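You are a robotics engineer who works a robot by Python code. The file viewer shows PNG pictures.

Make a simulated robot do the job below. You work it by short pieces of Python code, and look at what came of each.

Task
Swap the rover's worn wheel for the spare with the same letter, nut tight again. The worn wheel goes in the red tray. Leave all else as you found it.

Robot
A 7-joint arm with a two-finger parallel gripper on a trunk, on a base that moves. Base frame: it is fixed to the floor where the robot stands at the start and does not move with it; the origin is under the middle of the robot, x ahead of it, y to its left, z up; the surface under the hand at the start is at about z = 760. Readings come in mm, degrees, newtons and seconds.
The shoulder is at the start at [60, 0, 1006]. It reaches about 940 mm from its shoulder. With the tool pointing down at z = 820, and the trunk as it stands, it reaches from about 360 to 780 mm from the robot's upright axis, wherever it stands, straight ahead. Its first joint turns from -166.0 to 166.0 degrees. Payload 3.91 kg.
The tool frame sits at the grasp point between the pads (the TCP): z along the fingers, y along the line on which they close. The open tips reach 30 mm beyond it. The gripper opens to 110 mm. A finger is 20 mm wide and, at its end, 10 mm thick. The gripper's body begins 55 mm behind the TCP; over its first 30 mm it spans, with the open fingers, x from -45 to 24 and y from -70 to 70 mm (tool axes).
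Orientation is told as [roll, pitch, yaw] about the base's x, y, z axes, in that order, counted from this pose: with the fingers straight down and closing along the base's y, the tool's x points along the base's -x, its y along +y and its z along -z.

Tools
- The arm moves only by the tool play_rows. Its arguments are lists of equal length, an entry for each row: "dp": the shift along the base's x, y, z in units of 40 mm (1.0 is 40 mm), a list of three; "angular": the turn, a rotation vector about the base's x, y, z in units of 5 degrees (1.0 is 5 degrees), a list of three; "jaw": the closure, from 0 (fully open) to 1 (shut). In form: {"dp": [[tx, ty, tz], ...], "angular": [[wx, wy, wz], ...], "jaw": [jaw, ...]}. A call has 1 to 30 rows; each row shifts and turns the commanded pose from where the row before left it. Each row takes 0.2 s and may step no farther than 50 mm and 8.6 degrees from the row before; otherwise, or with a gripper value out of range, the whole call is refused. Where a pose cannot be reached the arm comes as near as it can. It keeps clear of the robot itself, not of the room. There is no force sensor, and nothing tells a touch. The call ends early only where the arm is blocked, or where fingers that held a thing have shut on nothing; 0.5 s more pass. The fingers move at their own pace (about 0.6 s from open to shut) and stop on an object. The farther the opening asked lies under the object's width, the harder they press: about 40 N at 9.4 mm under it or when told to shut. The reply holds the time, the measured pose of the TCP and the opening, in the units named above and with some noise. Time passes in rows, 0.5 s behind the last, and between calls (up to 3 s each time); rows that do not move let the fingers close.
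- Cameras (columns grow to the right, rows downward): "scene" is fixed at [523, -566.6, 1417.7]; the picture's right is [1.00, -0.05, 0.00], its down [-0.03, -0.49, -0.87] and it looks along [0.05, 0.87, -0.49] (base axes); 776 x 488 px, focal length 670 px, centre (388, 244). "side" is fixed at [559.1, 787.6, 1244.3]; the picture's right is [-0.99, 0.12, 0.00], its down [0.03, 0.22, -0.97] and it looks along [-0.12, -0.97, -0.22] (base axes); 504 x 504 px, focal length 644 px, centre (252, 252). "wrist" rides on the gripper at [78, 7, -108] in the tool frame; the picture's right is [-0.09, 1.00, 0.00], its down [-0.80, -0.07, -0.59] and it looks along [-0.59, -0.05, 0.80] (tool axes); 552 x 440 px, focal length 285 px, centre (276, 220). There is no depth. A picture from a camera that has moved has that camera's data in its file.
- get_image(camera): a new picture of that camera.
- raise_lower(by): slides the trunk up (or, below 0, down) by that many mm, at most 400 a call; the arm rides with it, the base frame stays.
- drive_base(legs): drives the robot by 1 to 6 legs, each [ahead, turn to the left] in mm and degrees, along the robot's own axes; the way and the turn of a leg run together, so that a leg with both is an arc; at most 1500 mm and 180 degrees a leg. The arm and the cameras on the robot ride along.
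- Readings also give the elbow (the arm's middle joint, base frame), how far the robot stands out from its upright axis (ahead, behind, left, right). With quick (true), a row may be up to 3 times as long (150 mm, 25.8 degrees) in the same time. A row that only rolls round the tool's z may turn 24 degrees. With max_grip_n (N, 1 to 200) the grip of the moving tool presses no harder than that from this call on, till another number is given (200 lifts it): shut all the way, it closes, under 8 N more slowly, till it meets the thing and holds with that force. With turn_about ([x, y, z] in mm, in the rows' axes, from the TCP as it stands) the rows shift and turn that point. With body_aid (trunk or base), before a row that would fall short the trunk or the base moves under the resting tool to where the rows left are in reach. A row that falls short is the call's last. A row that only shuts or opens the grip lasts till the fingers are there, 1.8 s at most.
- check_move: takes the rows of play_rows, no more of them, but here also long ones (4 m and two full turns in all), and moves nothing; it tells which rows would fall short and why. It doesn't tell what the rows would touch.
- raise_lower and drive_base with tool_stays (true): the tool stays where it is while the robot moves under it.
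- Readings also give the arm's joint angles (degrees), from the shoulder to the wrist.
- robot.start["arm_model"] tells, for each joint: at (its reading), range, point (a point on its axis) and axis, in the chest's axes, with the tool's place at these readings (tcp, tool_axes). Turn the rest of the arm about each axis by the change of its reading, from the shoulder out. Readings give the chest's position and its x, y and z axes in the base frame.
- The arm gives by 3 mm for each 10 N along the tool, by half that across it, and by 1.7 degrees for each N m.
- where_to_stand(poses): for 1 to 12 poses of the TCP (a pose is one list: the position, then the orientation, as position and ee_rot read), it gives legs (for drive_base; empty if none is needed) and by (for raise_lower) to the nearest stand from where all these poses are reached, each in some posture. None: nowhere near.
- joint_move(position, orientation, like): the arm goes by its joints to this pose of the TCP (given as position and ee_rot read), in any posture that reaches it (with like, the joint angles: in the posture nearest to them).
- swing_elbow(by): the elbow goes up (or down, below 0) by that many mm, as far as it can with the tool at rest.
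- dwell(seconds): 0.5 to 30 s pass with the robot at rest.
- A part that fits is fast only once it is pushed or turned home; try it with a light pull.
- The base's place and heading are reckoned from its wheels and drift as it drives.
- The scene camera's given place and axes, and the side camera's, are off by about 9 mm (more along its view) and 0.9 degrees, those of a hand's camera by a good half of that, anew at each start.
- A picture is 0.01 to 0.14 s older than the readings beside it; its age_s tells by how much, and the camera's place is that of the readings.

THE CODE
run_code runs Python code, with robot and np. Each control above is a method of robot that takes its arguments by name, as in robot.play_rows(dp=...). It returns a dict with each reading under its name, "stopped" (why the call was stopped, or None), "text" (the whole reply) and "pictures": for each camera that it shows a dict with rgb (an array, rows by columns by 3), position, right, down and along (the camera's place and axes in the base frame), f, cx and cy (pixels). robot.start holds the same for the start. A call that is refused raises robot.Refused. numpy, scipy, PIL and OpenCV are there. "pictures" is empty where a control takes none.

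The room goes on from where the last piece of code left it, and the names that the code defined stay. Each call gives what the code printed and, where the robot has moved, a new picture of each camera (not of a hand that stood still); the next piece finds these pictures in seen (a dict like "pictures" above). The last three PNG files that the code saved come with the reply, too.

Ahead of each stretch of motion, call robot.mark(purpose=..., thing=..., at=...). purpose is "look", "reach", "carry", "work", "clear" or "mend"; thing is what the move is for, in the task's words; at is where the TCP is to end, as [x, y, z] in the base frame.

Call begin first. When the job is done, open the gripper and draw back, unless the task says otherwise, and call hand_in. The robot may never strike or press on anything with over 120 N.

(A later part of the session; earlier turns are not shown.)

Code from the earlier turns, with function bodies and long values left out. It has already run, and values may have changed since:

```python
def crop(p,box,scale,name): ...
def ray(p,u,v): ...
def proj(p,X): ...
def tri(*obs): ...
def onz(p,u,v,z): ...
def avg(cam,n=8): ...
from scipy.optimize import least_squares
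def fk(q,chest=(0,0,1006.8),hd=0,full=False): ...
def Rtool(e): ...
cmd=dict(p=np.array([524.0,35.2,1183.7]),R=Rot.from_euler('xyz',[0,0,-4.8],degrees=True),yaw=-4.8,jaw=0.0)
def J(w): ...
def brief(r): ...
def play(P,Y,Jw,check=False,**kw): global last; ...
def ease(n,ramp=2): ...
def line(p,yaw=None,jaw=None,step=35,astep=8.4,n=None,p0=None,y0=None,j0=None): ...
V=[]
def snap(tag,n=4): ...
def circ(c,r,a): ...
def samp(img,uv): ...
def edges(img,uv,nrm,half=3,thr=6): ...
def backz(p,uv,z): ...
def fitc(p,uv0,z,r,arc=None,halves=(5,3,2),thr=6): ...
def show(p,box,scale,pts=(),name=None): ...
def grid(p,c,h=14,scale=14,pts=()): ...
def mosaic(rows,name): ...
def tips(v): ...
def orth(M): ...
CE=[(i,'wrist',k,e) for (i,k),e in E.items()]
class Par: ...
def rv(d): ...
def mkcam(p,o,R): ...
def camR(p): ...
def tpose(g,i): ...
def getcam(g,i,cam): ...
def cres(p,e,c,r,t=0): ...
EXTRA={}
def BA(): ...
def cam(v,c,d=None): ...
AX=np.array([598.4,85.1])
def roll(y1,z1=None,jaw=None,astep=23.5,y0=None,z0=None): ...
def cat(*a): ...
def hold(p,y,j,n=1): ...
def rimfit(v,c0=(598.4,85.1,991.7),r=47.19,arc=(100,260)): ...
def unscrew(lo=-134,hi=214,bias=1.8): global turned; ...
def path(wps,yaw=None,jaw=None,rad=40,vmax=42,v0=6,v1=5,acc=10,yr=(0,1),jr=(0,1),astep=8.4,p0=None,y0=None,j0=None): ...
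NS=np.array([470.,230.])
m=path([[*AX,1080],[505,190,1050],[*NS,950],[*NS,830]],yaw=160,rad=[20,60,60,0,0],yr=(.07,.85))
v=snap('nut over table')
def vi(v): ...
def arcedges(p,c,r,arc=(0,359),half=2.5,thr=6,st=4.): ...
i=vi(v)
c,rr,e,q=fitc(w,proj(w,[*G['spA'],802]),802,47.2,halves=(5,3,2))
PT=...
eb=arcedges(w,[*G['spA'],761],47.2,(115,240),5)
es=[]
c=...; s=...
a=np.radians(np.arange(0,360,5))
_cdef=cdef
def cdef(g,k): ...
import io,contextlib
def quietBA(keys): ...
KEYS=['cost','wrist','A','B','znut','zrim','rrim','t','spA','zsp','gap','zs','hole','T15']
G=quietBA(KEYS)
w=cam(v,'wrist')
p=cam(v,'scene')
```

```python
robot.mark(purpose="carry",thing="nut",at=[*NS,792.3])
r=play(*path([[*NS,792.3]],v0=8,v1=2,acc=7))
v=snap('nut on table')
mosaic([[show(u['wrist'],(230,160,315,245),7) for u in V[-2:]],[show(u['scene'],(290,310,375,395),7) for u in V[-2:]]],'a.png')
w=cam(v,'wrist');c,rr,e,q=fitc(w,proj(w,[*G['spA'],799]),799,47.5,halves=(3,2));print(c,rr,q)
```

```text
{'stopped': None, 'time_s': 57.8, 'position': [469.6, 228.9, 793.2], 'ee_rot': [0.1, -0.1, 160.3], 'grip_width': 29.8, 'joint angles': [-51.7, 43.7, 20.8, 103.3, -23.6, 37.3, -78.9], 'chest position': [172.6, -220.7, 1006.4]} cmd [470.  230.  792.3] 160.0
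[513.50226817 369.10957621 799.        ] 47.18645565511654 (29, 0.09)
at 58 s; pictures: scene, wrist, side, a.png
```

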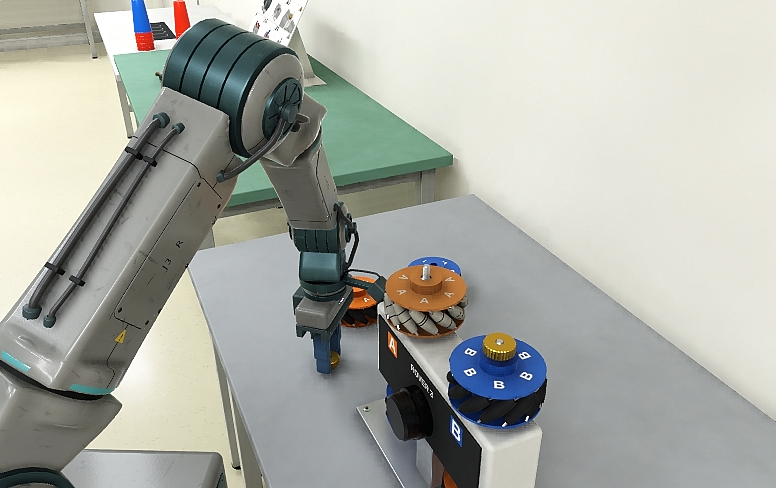

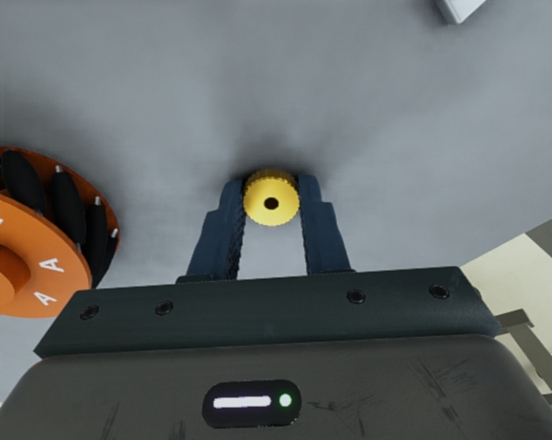

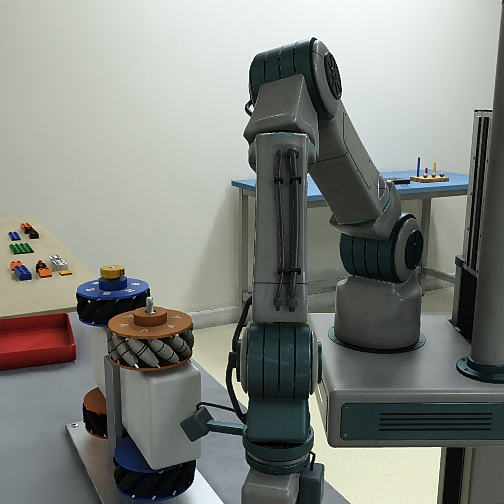

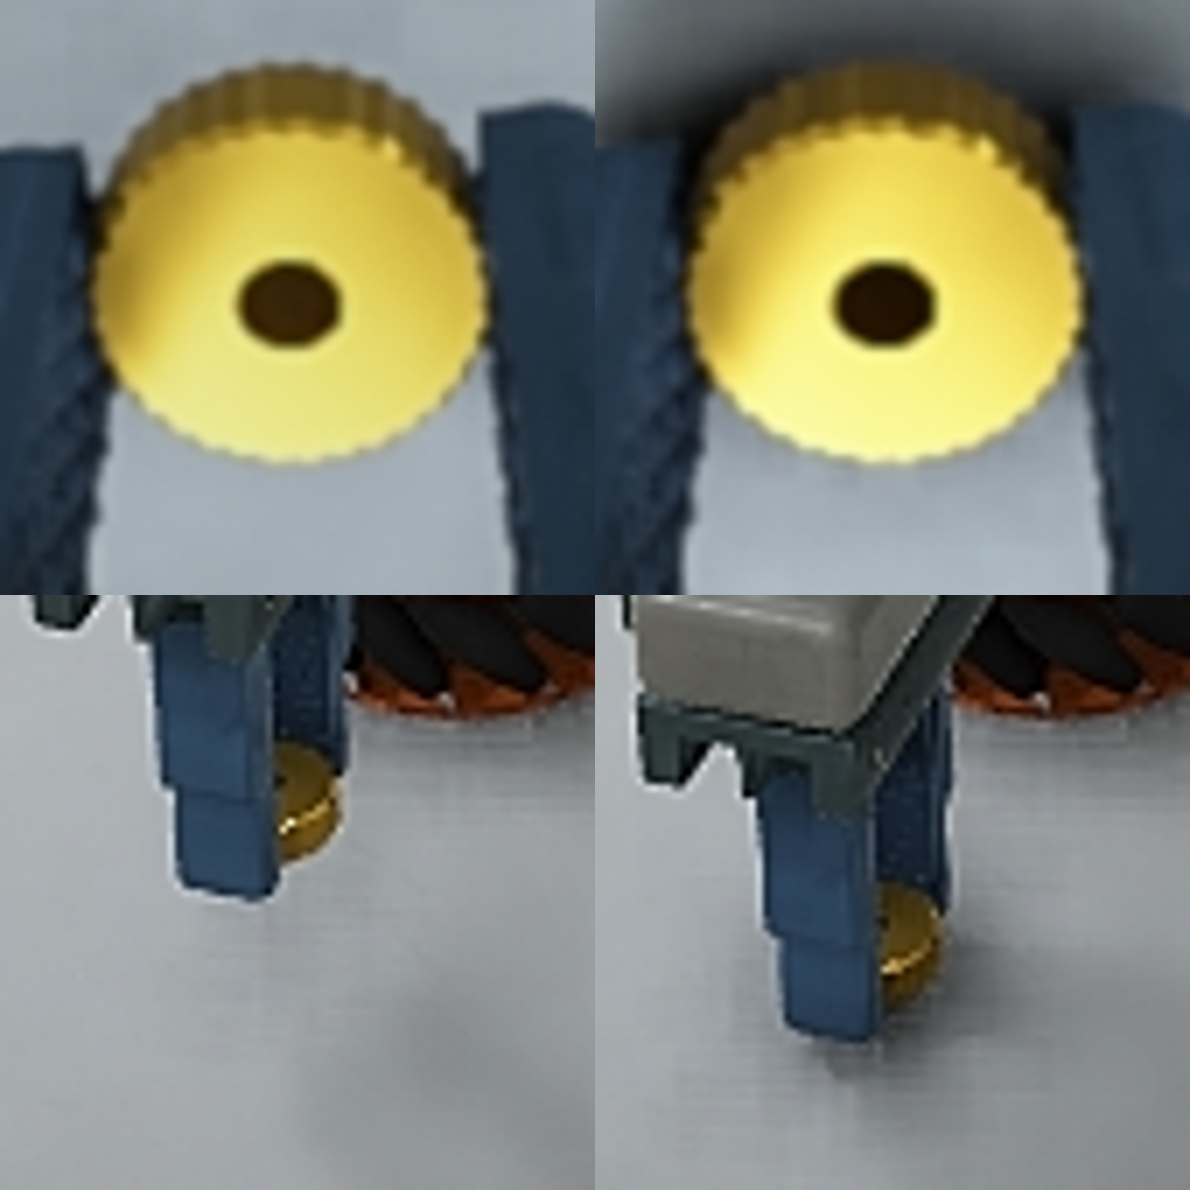

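```python
robot.mark(purpose="clear",thing="nut",at=[*NS,792.3])
r=play(*hold(cmd['p'],cmd['yaw'],J(54)))
vn=snap('nut released')
AX=np.array([598.45,85.15])
robot.mark(purpose="reach",thing="worn wheel",at=[*AX,1022.6])
m=path([[*NS,950],[500,196,1075],[*AX,1095],[*AX,1022.6]],yaw=110,rad=[60,60,40,0,0],yr=(.35,.88),v1=3)
print(np.c_[m].round(1).tolist());play(*m,check=True)
r=play(*m)
v=snap('at worn hub')
ZR0=G['zrim'][0];RR=G['rrim'][0]
print(rimfit(v,(*AX,ZR0),RR))
show(v['wrist'],(170,90,370,290),5,[],'a.png');show(v['side'],(100,270,200,370),9,[],'b.png');show(v['scene'],(290,230,490,390),5,[],'c.png');
```

```text
{'stopped': None, 'time_s': 58.4, 'position': [469.7, 229.3, 793.1], 'ee_rot': [0.1, -0.1, 160.3], 'grip_width': 53.9, 'joint angles': [-51.7, 43.8, 20.7, 103.2, -23.7, 37.3, -78.9], 'chest position': [172.6, -220.8, 1006.4]} cmd [470.  230.  792.3] 160.0
[[470.0, 230.0, 800.8, 160.0, 0.5], [470.0, 230.0, 814.8, 160.0, 0.5], [470.0, 230.0, 834.1, 160.0, 0.5], [470.0, 230.0, 858.9, 160.0, 0.5], [470.0, 230.0, 889.1, 160.0, 0.5], [471.2, 228.7, 924.6, 160.0, 0.5], [475.3, 224.0, 963.7, 159.4, 0.5], [482.5, 215.8, 1002.1, 151.6, 0.5], [492.8, 204.2, 1038.8, 143.8, 0.5], [510.8, 183.9, 1067.6, 136.0, 0.5], [535.3, 156.3, 1082.0, 128.2, 0.5], [560.1, 128.3, 1087.2, 120.8, 0.5], [581.5, 104.2, 1090.0, 114.5, 0.5], [595.8, 88.1, 1075.8, 110.0, 0.5], [598.4, 85.2, 1054.8, 110.0, 0.5], [598.4, 85.2, 1038.7, 110.0, 0.5], [598.4, 85.2, 1027.9, 110.0, 0.5], [598.4, 85.2, 1022.6, 110.0, 0.5]]
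every row is in reach
{'stopped': None, 'time_s': 62.5, 'position': [598.0, 84.6, 1023.5], 'ee_rot': [-0.3, -0.1, 110.1], 'grip_width': 53.9, 'joint angles': [-32.5, 18.0, 15.6, 100.2, -5.4, 62.3, -65.1], 'chest position': [172.5, -220.9, 1006.3]} cmd [ 598.45   85.15 1022.6 ] 110.0
(array([598.7 ,  85.1 , 990.69]), np.float64(0.32))
at 62 s; pictures: scene, wrist, side, a.png, b.png, c.png
```

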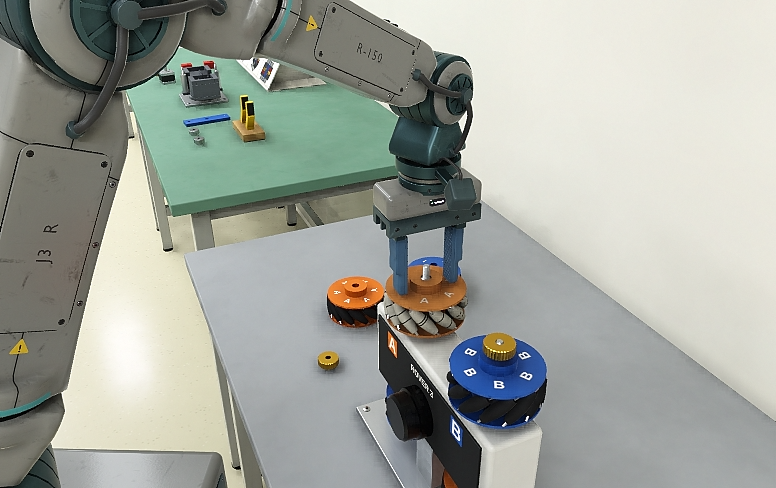

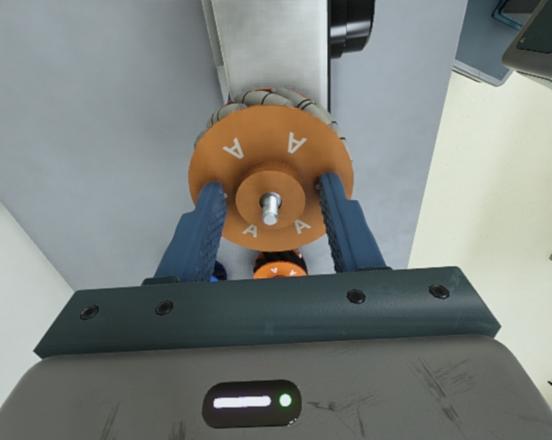

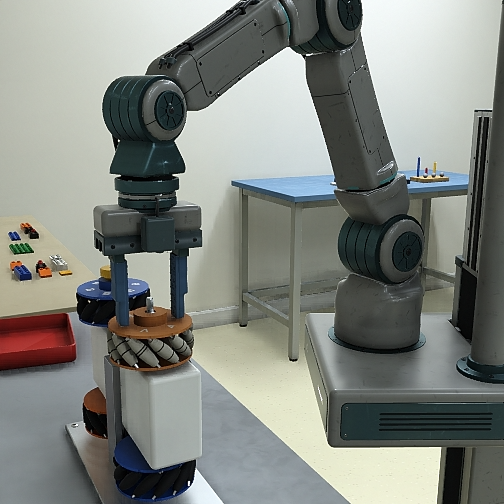

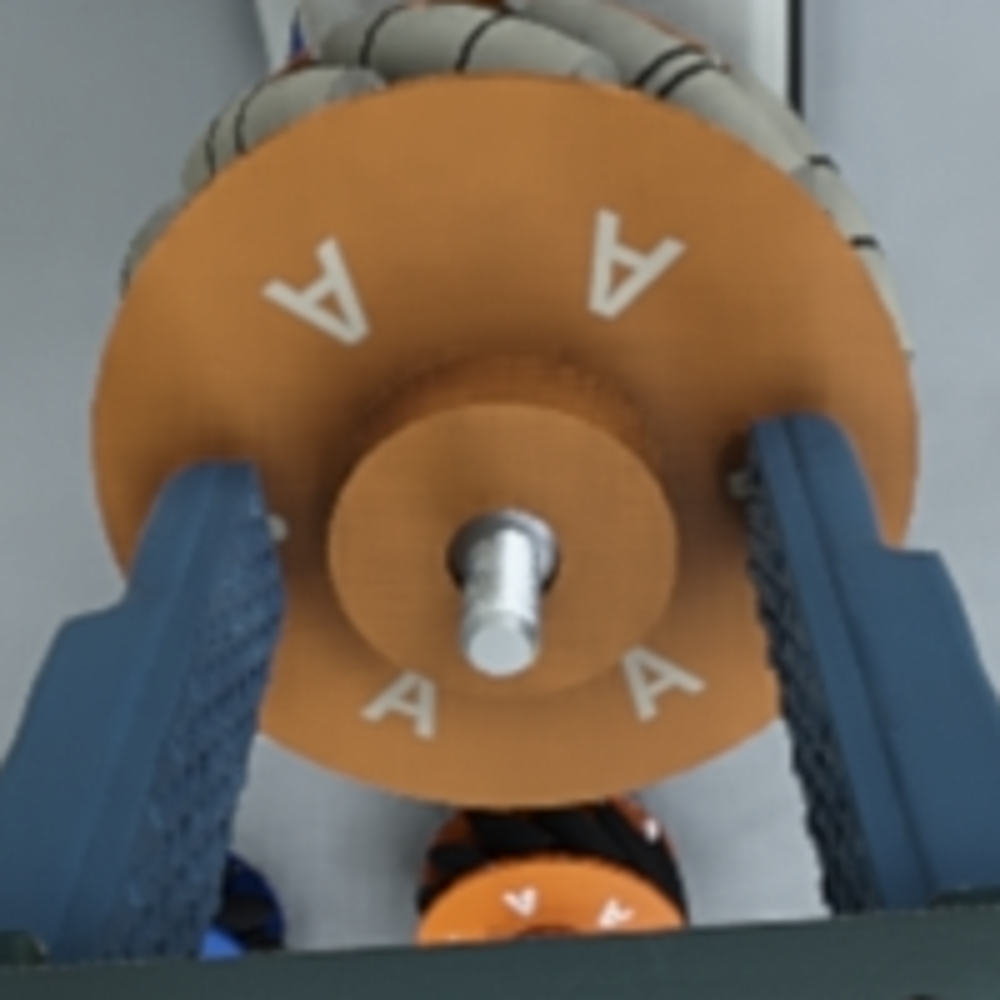

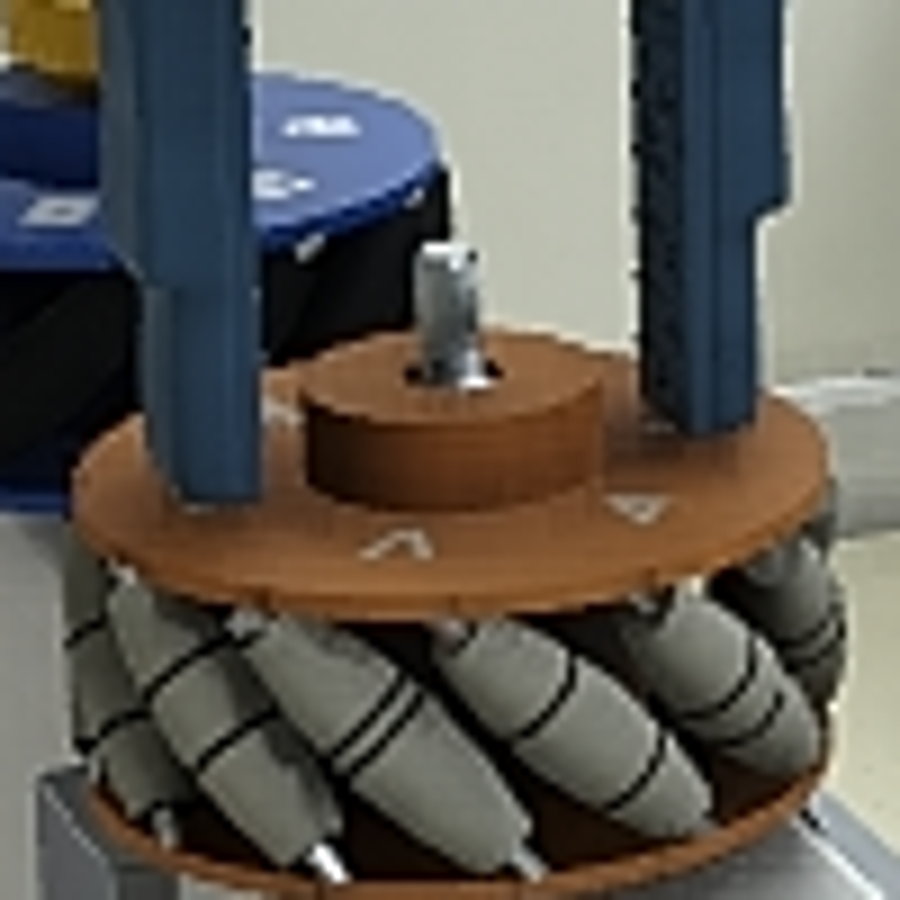

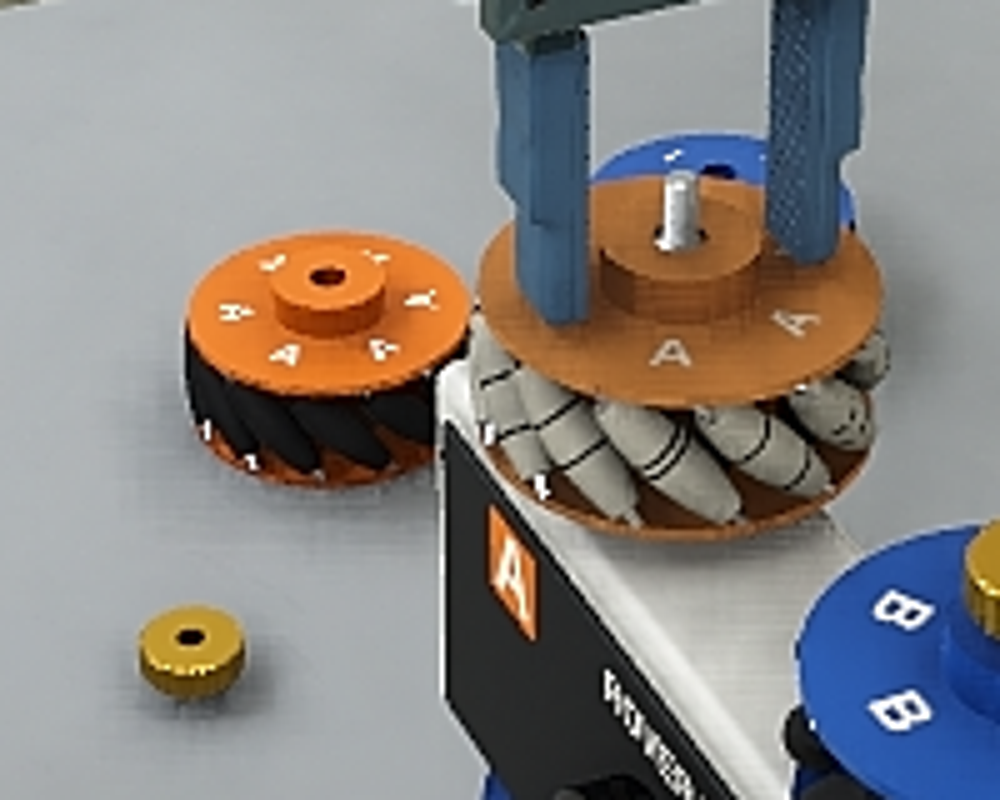

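```python
robot.mark(purpose="carry",thing="worn wheel",at=[*AX,1108])
r=play(*hold(cmd['p'],cmd['yaw'],1.0))
vg=snap('worn gripped')
r=play(*path([[*AX,1108]],v0=2,v1=6,acc=3,vmax=14))
vl=v=snap('worn lifted')
print(rimfit(vg,(*AX,ZR0),RR),rimfit(v,(*AX,ZR0+85.4),RR))
show(v['side'],(90,220,220,390),6,[],'a.png');show(v['scene'],(370,190,490,350),6,[],'b.png')
w0,w2,sd=cam(V[0],'wrist'),cam(V[2],'wrist'),cam(V[0],'side')
mosaic([[show(w0,(50,205,170,285),8)],[show(w2,(432,175,552,295),8)]],'c.png')
```

```text
{'stopped': None, 'time_s': 63.4, 'position': [598.3, 84.7, 1024.0], 'ee_rot': [-0.3, -0.2, 110.2], 'grip_width': 35.5, 'joint angles': [-32.5, 18.0, 15.6, 100.0, -5.5, 62.4, -65.1], 'chest position': [172.5, -221.0, 1006.3]} cmd [ 598.45   85.15 1022.6 ] 110.0
{'stopped': None, 'time_s': 65.9, 'position': [598.7, 83.5, 1109.9], 'ee_rot': [-0.3, -0.1, 110.1], 'grip_width': 35.5, 'joint angles': [-31.8, 14.6, 16.4, 90.3, -4.3, 75.4, -66.2], 'chest position': [172.7, -220.8, 1006.3]} cmd [ 598.45   85.15 1108.  ] 110.0
(array([598.17,  84.83, 990.46]), np.float64(0.39)) (array([ 598.28,   84.99, 1075.41]), np.float64(0.3))
at 66 s; pictures: scene, wrist, side, a.png, b.png, c.png
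```

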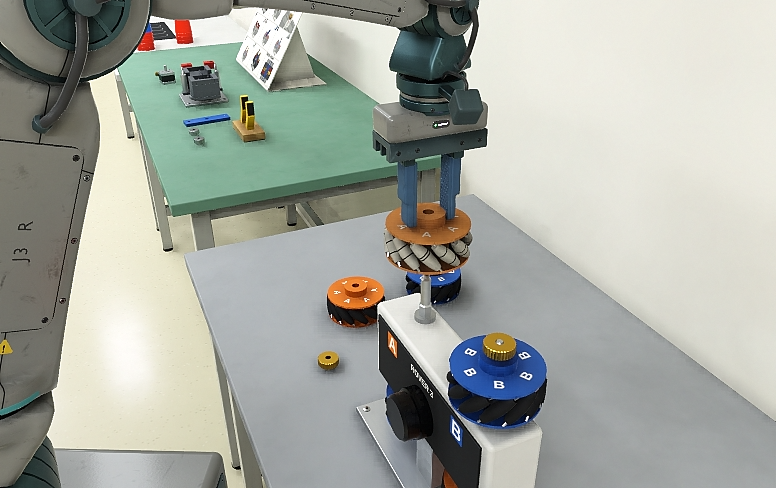

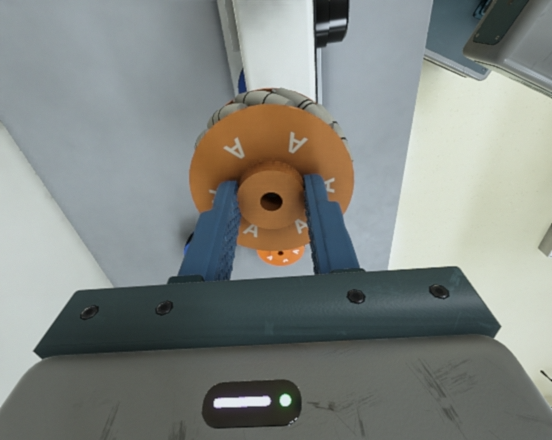

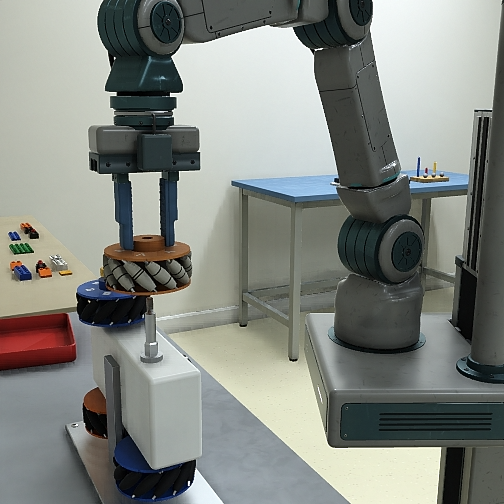

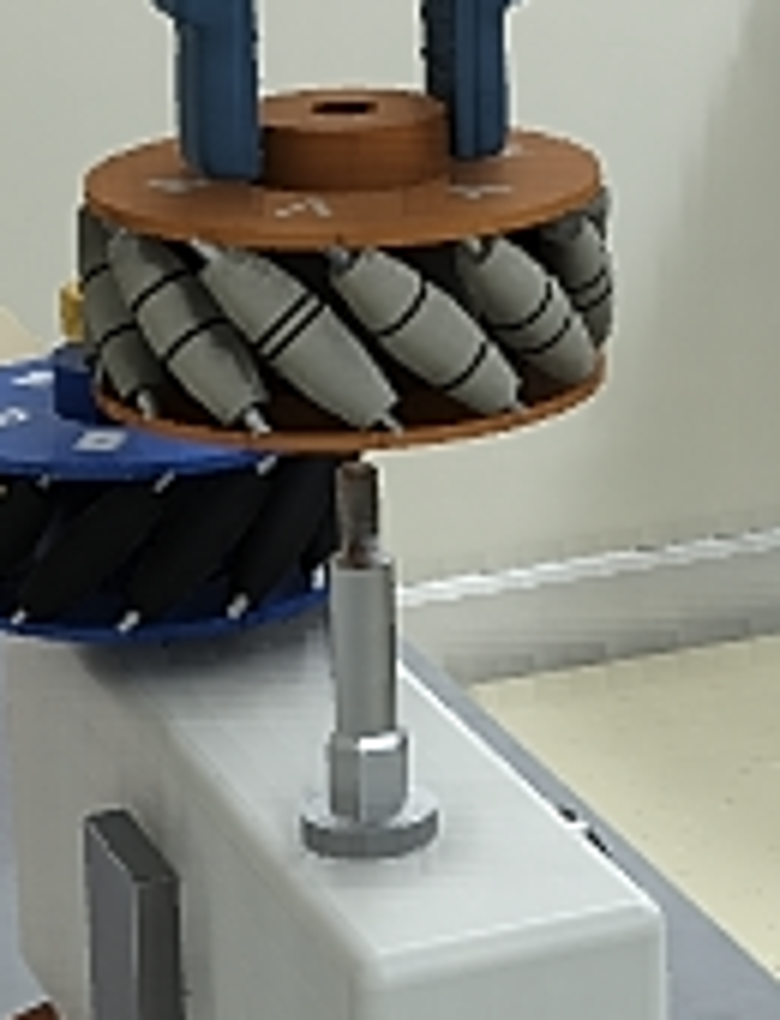

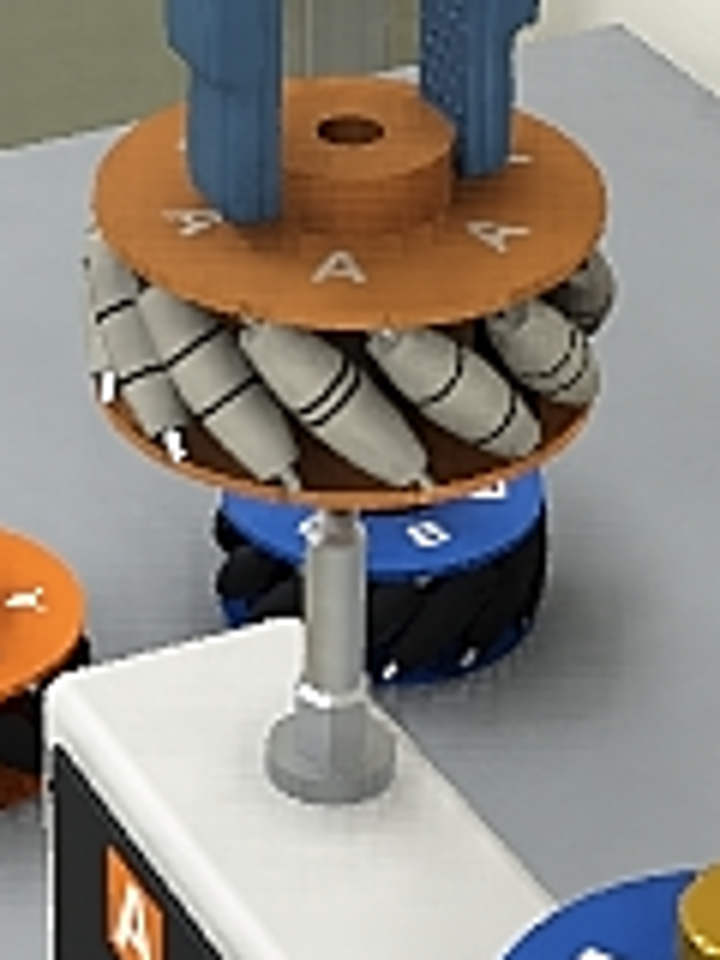

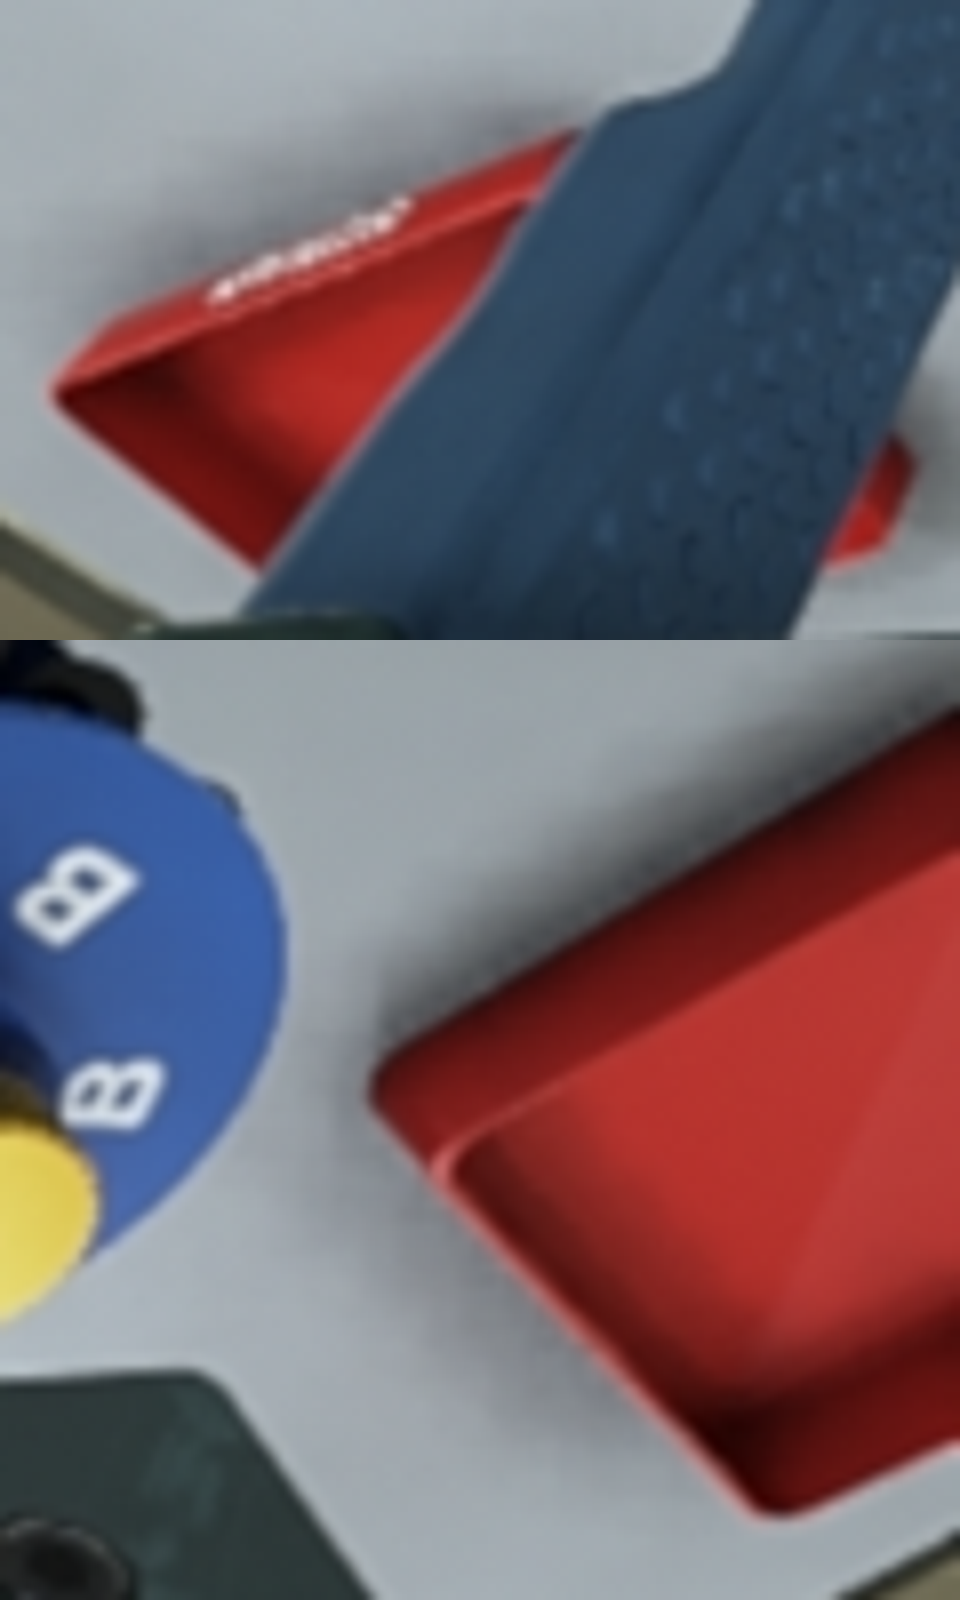

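```python
wm=getcam(lambda k:G[k],-1,'wrist')
c1=tri((w2,432+436/8,175+(1168-640)/8),(sd,600/8,290+437/8),(wm,340/8,240+355/8))
c2=tri((w2,432+772/8,175+(1522-640)/8),(sd,537/8,290+183/8),(w0,50+48/8,205+395/8))
print(c1,c2)
zt=(c1[0][2]+c2[0][2])/2
c3=onz(wm,255/8,240+722/8,zt);c4=onz(w0,50+885/8,205+548/8,zt);print(c3,c4,onz(w0,50+918/8,205+460/8,760))
TC=np.mean([c1[0],c2[0],c3,c4],0);print(TC)
m=path([[640,60,1135],[800,-200,1110],[TC[0],TC[1],1010],[TC[0],TC[1],900]],yaw=40,rad=[40,120,80,0,0],yr=(.03,.9))
print(np.c_[m].round(1).tolist());play(*m,check=True);
```

```text
(array([ 765.7, -359.7,  795.7]), [0.3, 1.7, 1.6]) (array([ 811.7, -546.4,  794.6]), [1.7, 0.9, 1.4])
[ 964.8 -512.9  795.2] [ 918.3 -328.4  795.2] [ 914.5 -327.5  760. ]
[ 865.125 -436.85   795.175]
[[605.0, 81.2, 1112.3, 110.0, 1.0], [615.8, 74.5, 1119.1, 109.8, 1.0], [630.4, 63.1, 1126.6, 107.5, 1.0], [647.6, 44.9, 1131.6, 104.6, 1.0], [665.2, 19.1, 1131.1, 101.1, 1.0], [684.4, -12.2, 1128.1, 96.9, 1.0], [705.6, -46.6, 1124.8, 92.4, 1.0], [726.8, -81.1, 1121.4, 87.8, 1.0], [747.8, -115.7, 1117.8, 83.2, 1.0], [767.4, -150.9, 1112.4, 78.6, 1.0], [785.0, -186.7, 1104.8, 74.0, 1.0], [800.8, -222.8, 1095.1, 69.4, 1.0], [814.5, -259.2, 1083.3, 64.8, 1.0], [826.2, -295.6, 1069.5, 60.2, 1.0], [836.3, -331.9, 1054.3, 55.6, 1.0], [846.2, -368.2, 1038.9, 51.0, 1.0], [855.3, -401.1, 1018.1, 46.5, 1.0], [861.3, -422.9, 990.9, 42.5, 1.0], [864.1, -433.3, 963.2, 40.0, 1.0], [865.1, -436.6, 939.2, 40.0, 1.0], [865.1, -436.8, 920.5, 40.0, 1.0], [865.1, -436.8, 907.4, 40.0, 1.0], [865.1, -436.8, 900.0, 40.0, 1.0]]
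every row is in reach
at 66 s; pictures: scene, wrist, side
```

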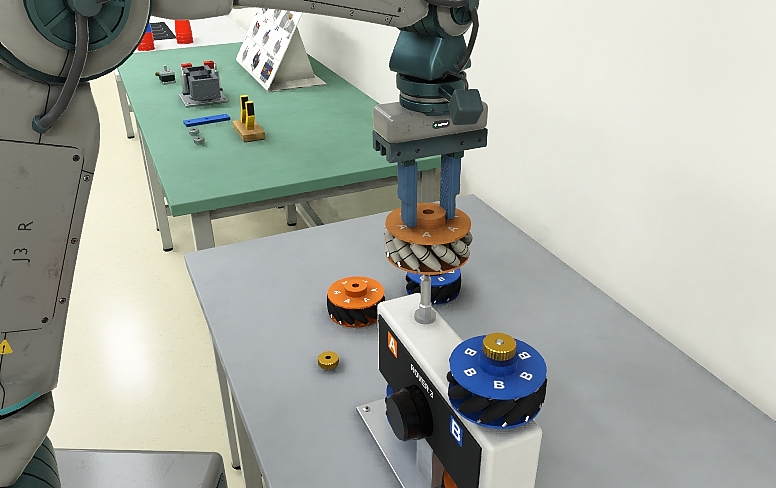

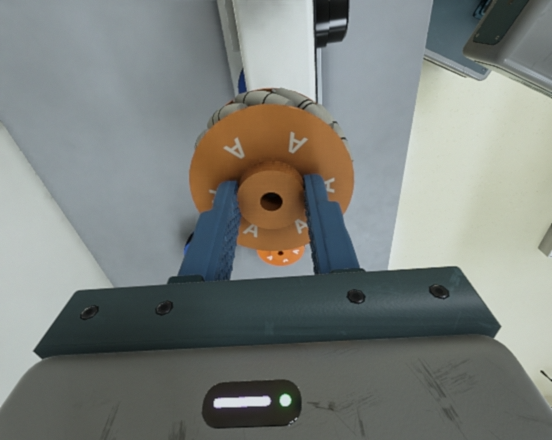

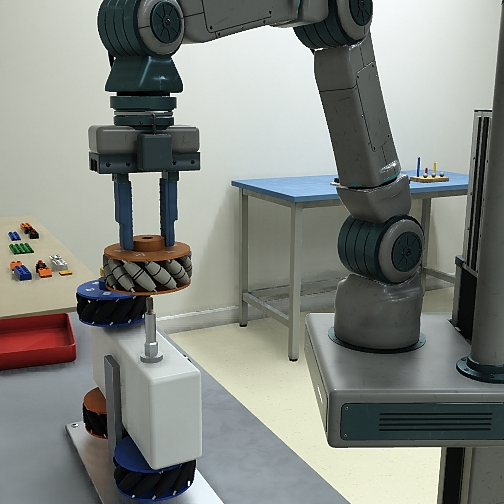

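```python
TC=np.array([862.,-436.])
robot.mark(purpose="carry",thing="worn wheel",at=[*TC,835])
r=play(*path([[640,60,1135],[800,-200,1110],[*TC,1010],[*TC,880]],yaw=40,rad=[40,120,80,0,0],yr=(.03,.88)))
v=snap('over tray')
print(rimfit(v,(*TC,880-32.5),RR))
w=cam(v,'wrist');cs=np.array([c1[0],c2[0],c3,c4]);print(proj(w,cs))
show(w,(100,0,450,300),3.5,[proj(w,cs)],'a.png');show(v['side'],(0,260,130,390),7,[],'b.png');show(v['side'],(120,285,190,375),11,[],'c.png');
```

```text
{'stopped': None, 'time_s': 70.9, 'position': [861.2, -437.3, 881.5], 'ee_rot': [0.1, -0.1, 40.2], 'grip_width': 35.5, 'joint angles': [10.0, 54.2, -7.6, 60.7, 6.8, 65.5, -62.3], 'chest position': [172.9, -221.1, 1005.9]} cmd [ 862. -436.  880.] 40.0
(array([ 861.66, -436.03,  847.7 ]), np.float64(0.28))
[[451.74861927 103.3142624 ]
 [150.71844182 -36.94675887]
 [123.5353318  201.0286818 ]
 [332.33143213 260.39470169]]
at 71 s; pictures: scene, wrist, side, a.png, b.png, c.png
```

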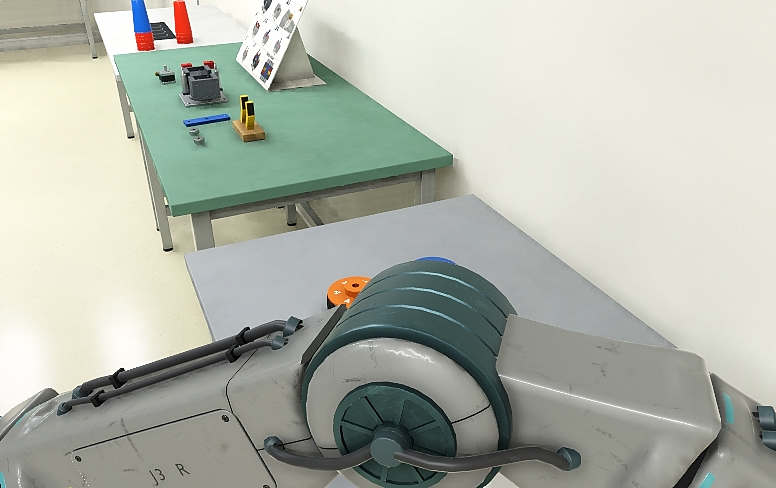

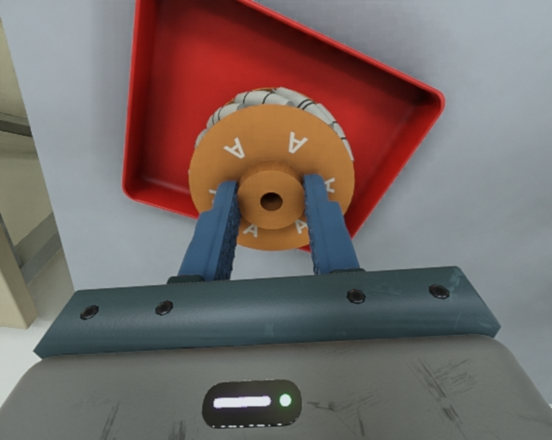

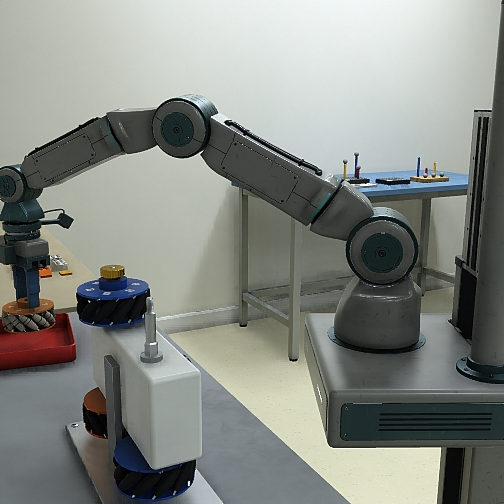

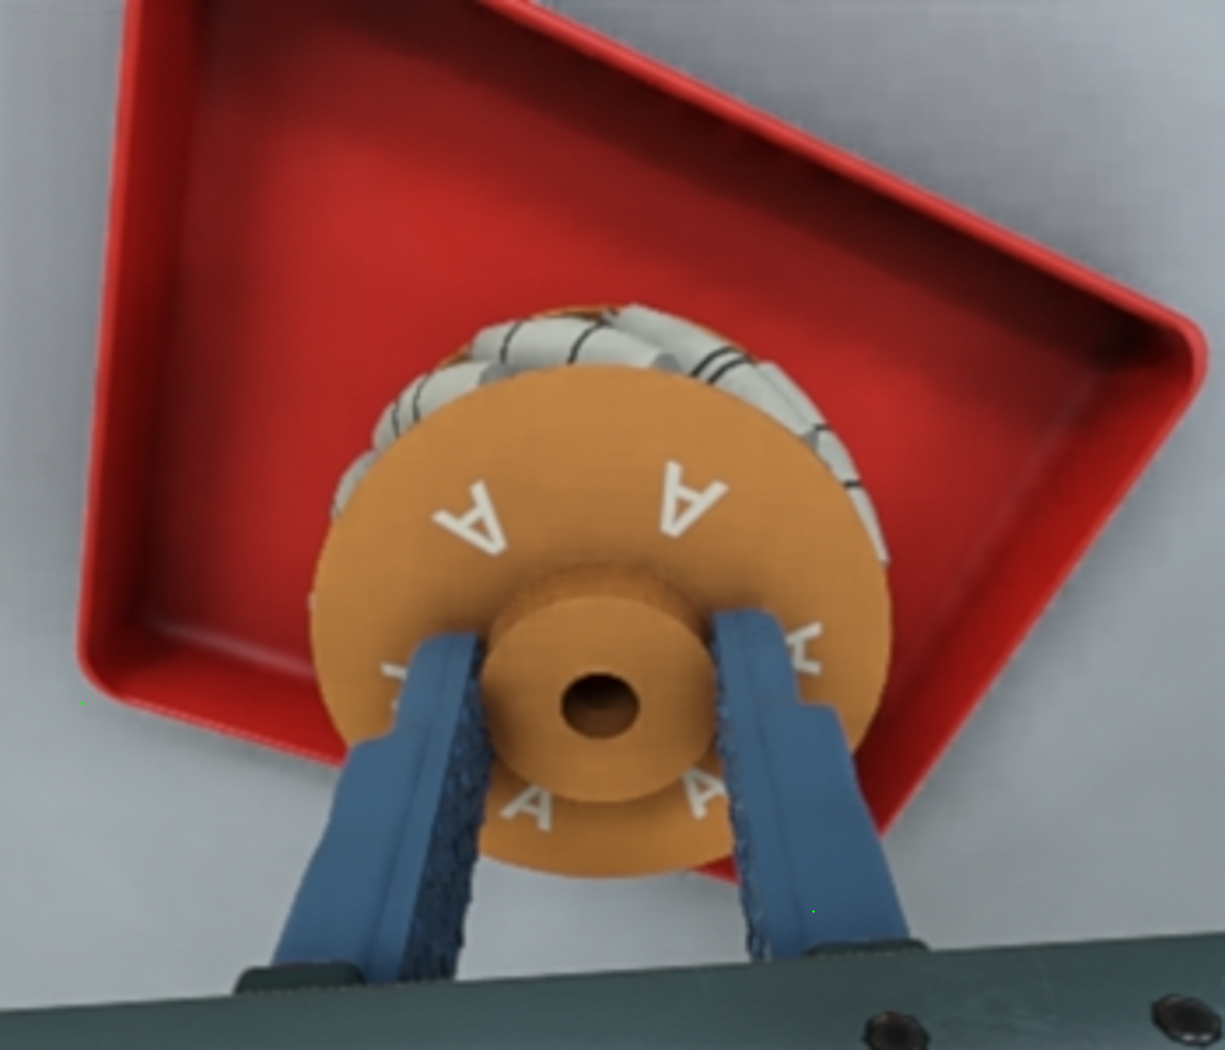

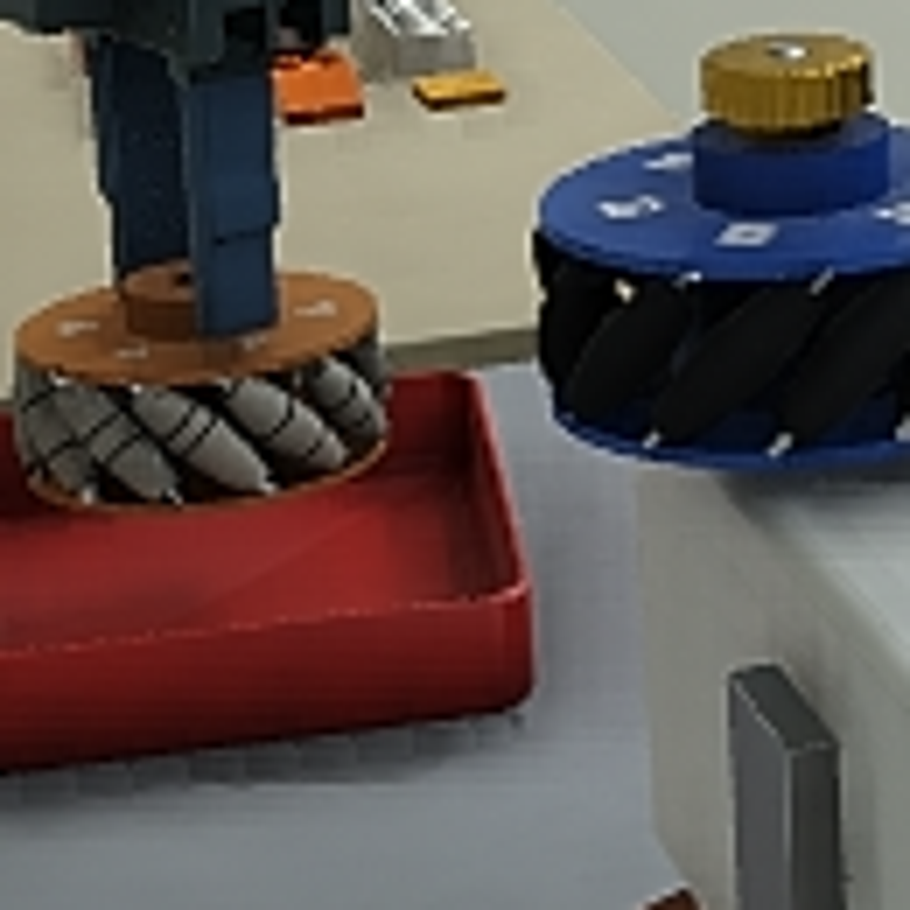

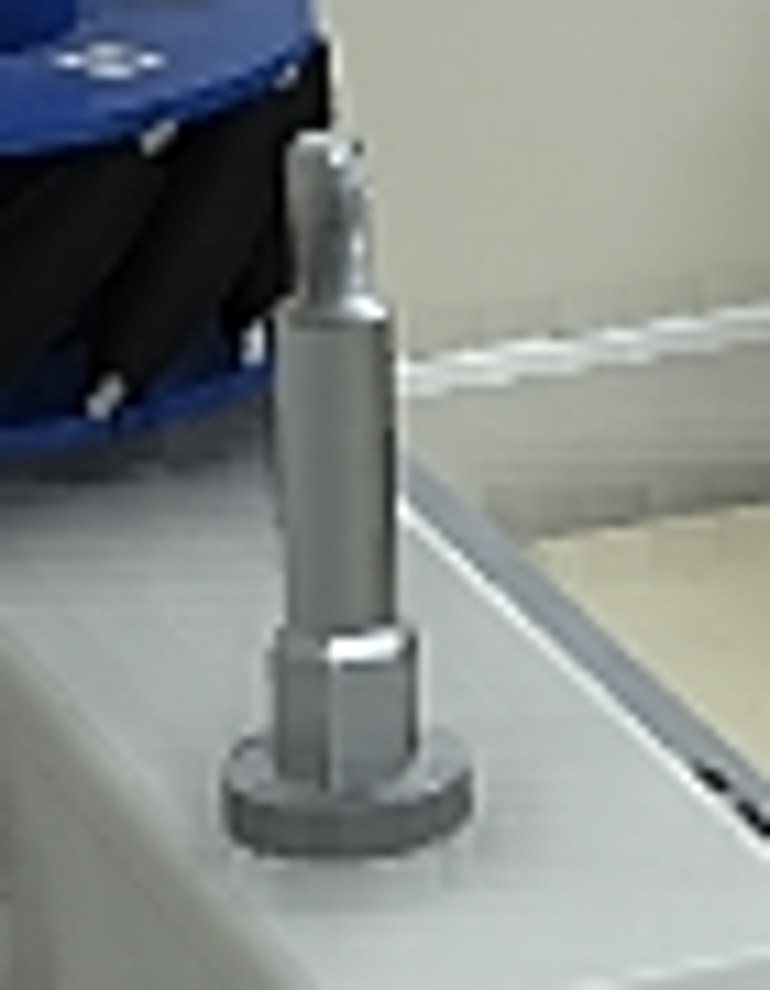

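```python
robot.mark(purpose="carry",thing="worn wheel",at=[*TC,833.2])
r=play(*path([[*TC,833.2]],v0=8,v1=2,acc=7))
v=snap('in tray')
print(rimfit(v,(*TC,833.2-32.5),RR))
def letterang(p,c,rs=(25,35),ret=False):
    a=np.radians(np.arange(0,360,.5));R=np.arange(rs[0],rs[1],.5)
    im=np.array([samp(p['rgb'],proj(p,circ(c,r,a))) for r in R])
    m=np.clip(im.min(-1)-np.median(im.min(-1))-35,0,None)*(im[...,0]>im[...,2])*(im[...,0]>140)
    pr=m.sum(0);ph=np.degrees(np.angle((pr*np.exp(6j*a)).sum()))/6
    out=[]
    for k in range(6):
        d=(np.degrees(a)-ph-60*k+180)%360-180;s=abs(d)<16
        out.append((round(float(ph+(pr[s]*d[s]).sum()/max(pr[s].sum(),1)),1),int(pr[s].sum()/100)))
    return round(ph%60,1),out
for k in(0,1,2):print('worn',letterang(cam(V[k],'wrist'),[*G['A'],ZR0]))
print('spare',letterang(wm,[*G['spA'],G['zsp'][0]]),letterang(cam(V[0],'wrist'),[*G['spA'],G['zsp'][0]]),letterang(cam(V[15],'wrist'),[*G['spA'],G['zsp'][0]]),sep='\n')
show(v['side'],(0,260,130,390),7,[],'b.png');
```

```text
{'stopped': None, 'time_s': 72.2, 'position': [861.3, -436.4, 835.0], 'ee_rot': [-0.2, 0.0, 40.2], 'grip_width': 35.5, 'joint angles': [9.3, 57.5, -8.8, 62.3, 8.4, 60.7, -63.2], 'chest position': [172.6, -221.0, 1006.1]} cmd [ 862.  -436.   833.2] 40.0
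(array([ 861.56, -436.13,  801.44]), np.float64(0.3))
worn (np.float64(21.4), [(21.9, 28), (20.3, 97), (20.3, 230), (21.4, 231), (22.5, 203), (22.5, 79)])
worn (np.float64(21.4), [(20.5, 140), (21.0, 129), (21.5, 239), (22.0, 226), (21.7, 180), (21.0, 69)])
worn (np.float64(21.4), [(20.9, 178), (21.9, 142), (22.1, 240), (21.5, 179), (21.1, 157), (20.7, 127)])
spare
(np.float64(3.5), [(3.6, 468), (2.3, 404), (2.4, 571), (3.2, 648), (4.6, 596), (4.9, 509)])
(np.float64(3.8), [(4.9, 515), (4.1, 412), (3.0, 536), (3.4, 389), (3.1, 599), (4.4, 587)])
(np.float64(2.9), [(2.9, 0), (2.9, 0), (8.5, 15), (2.2, 469), (2.4, 484), (3.9, 430)])
at 72 s; pictures: scene, wrist, side, b.png
```

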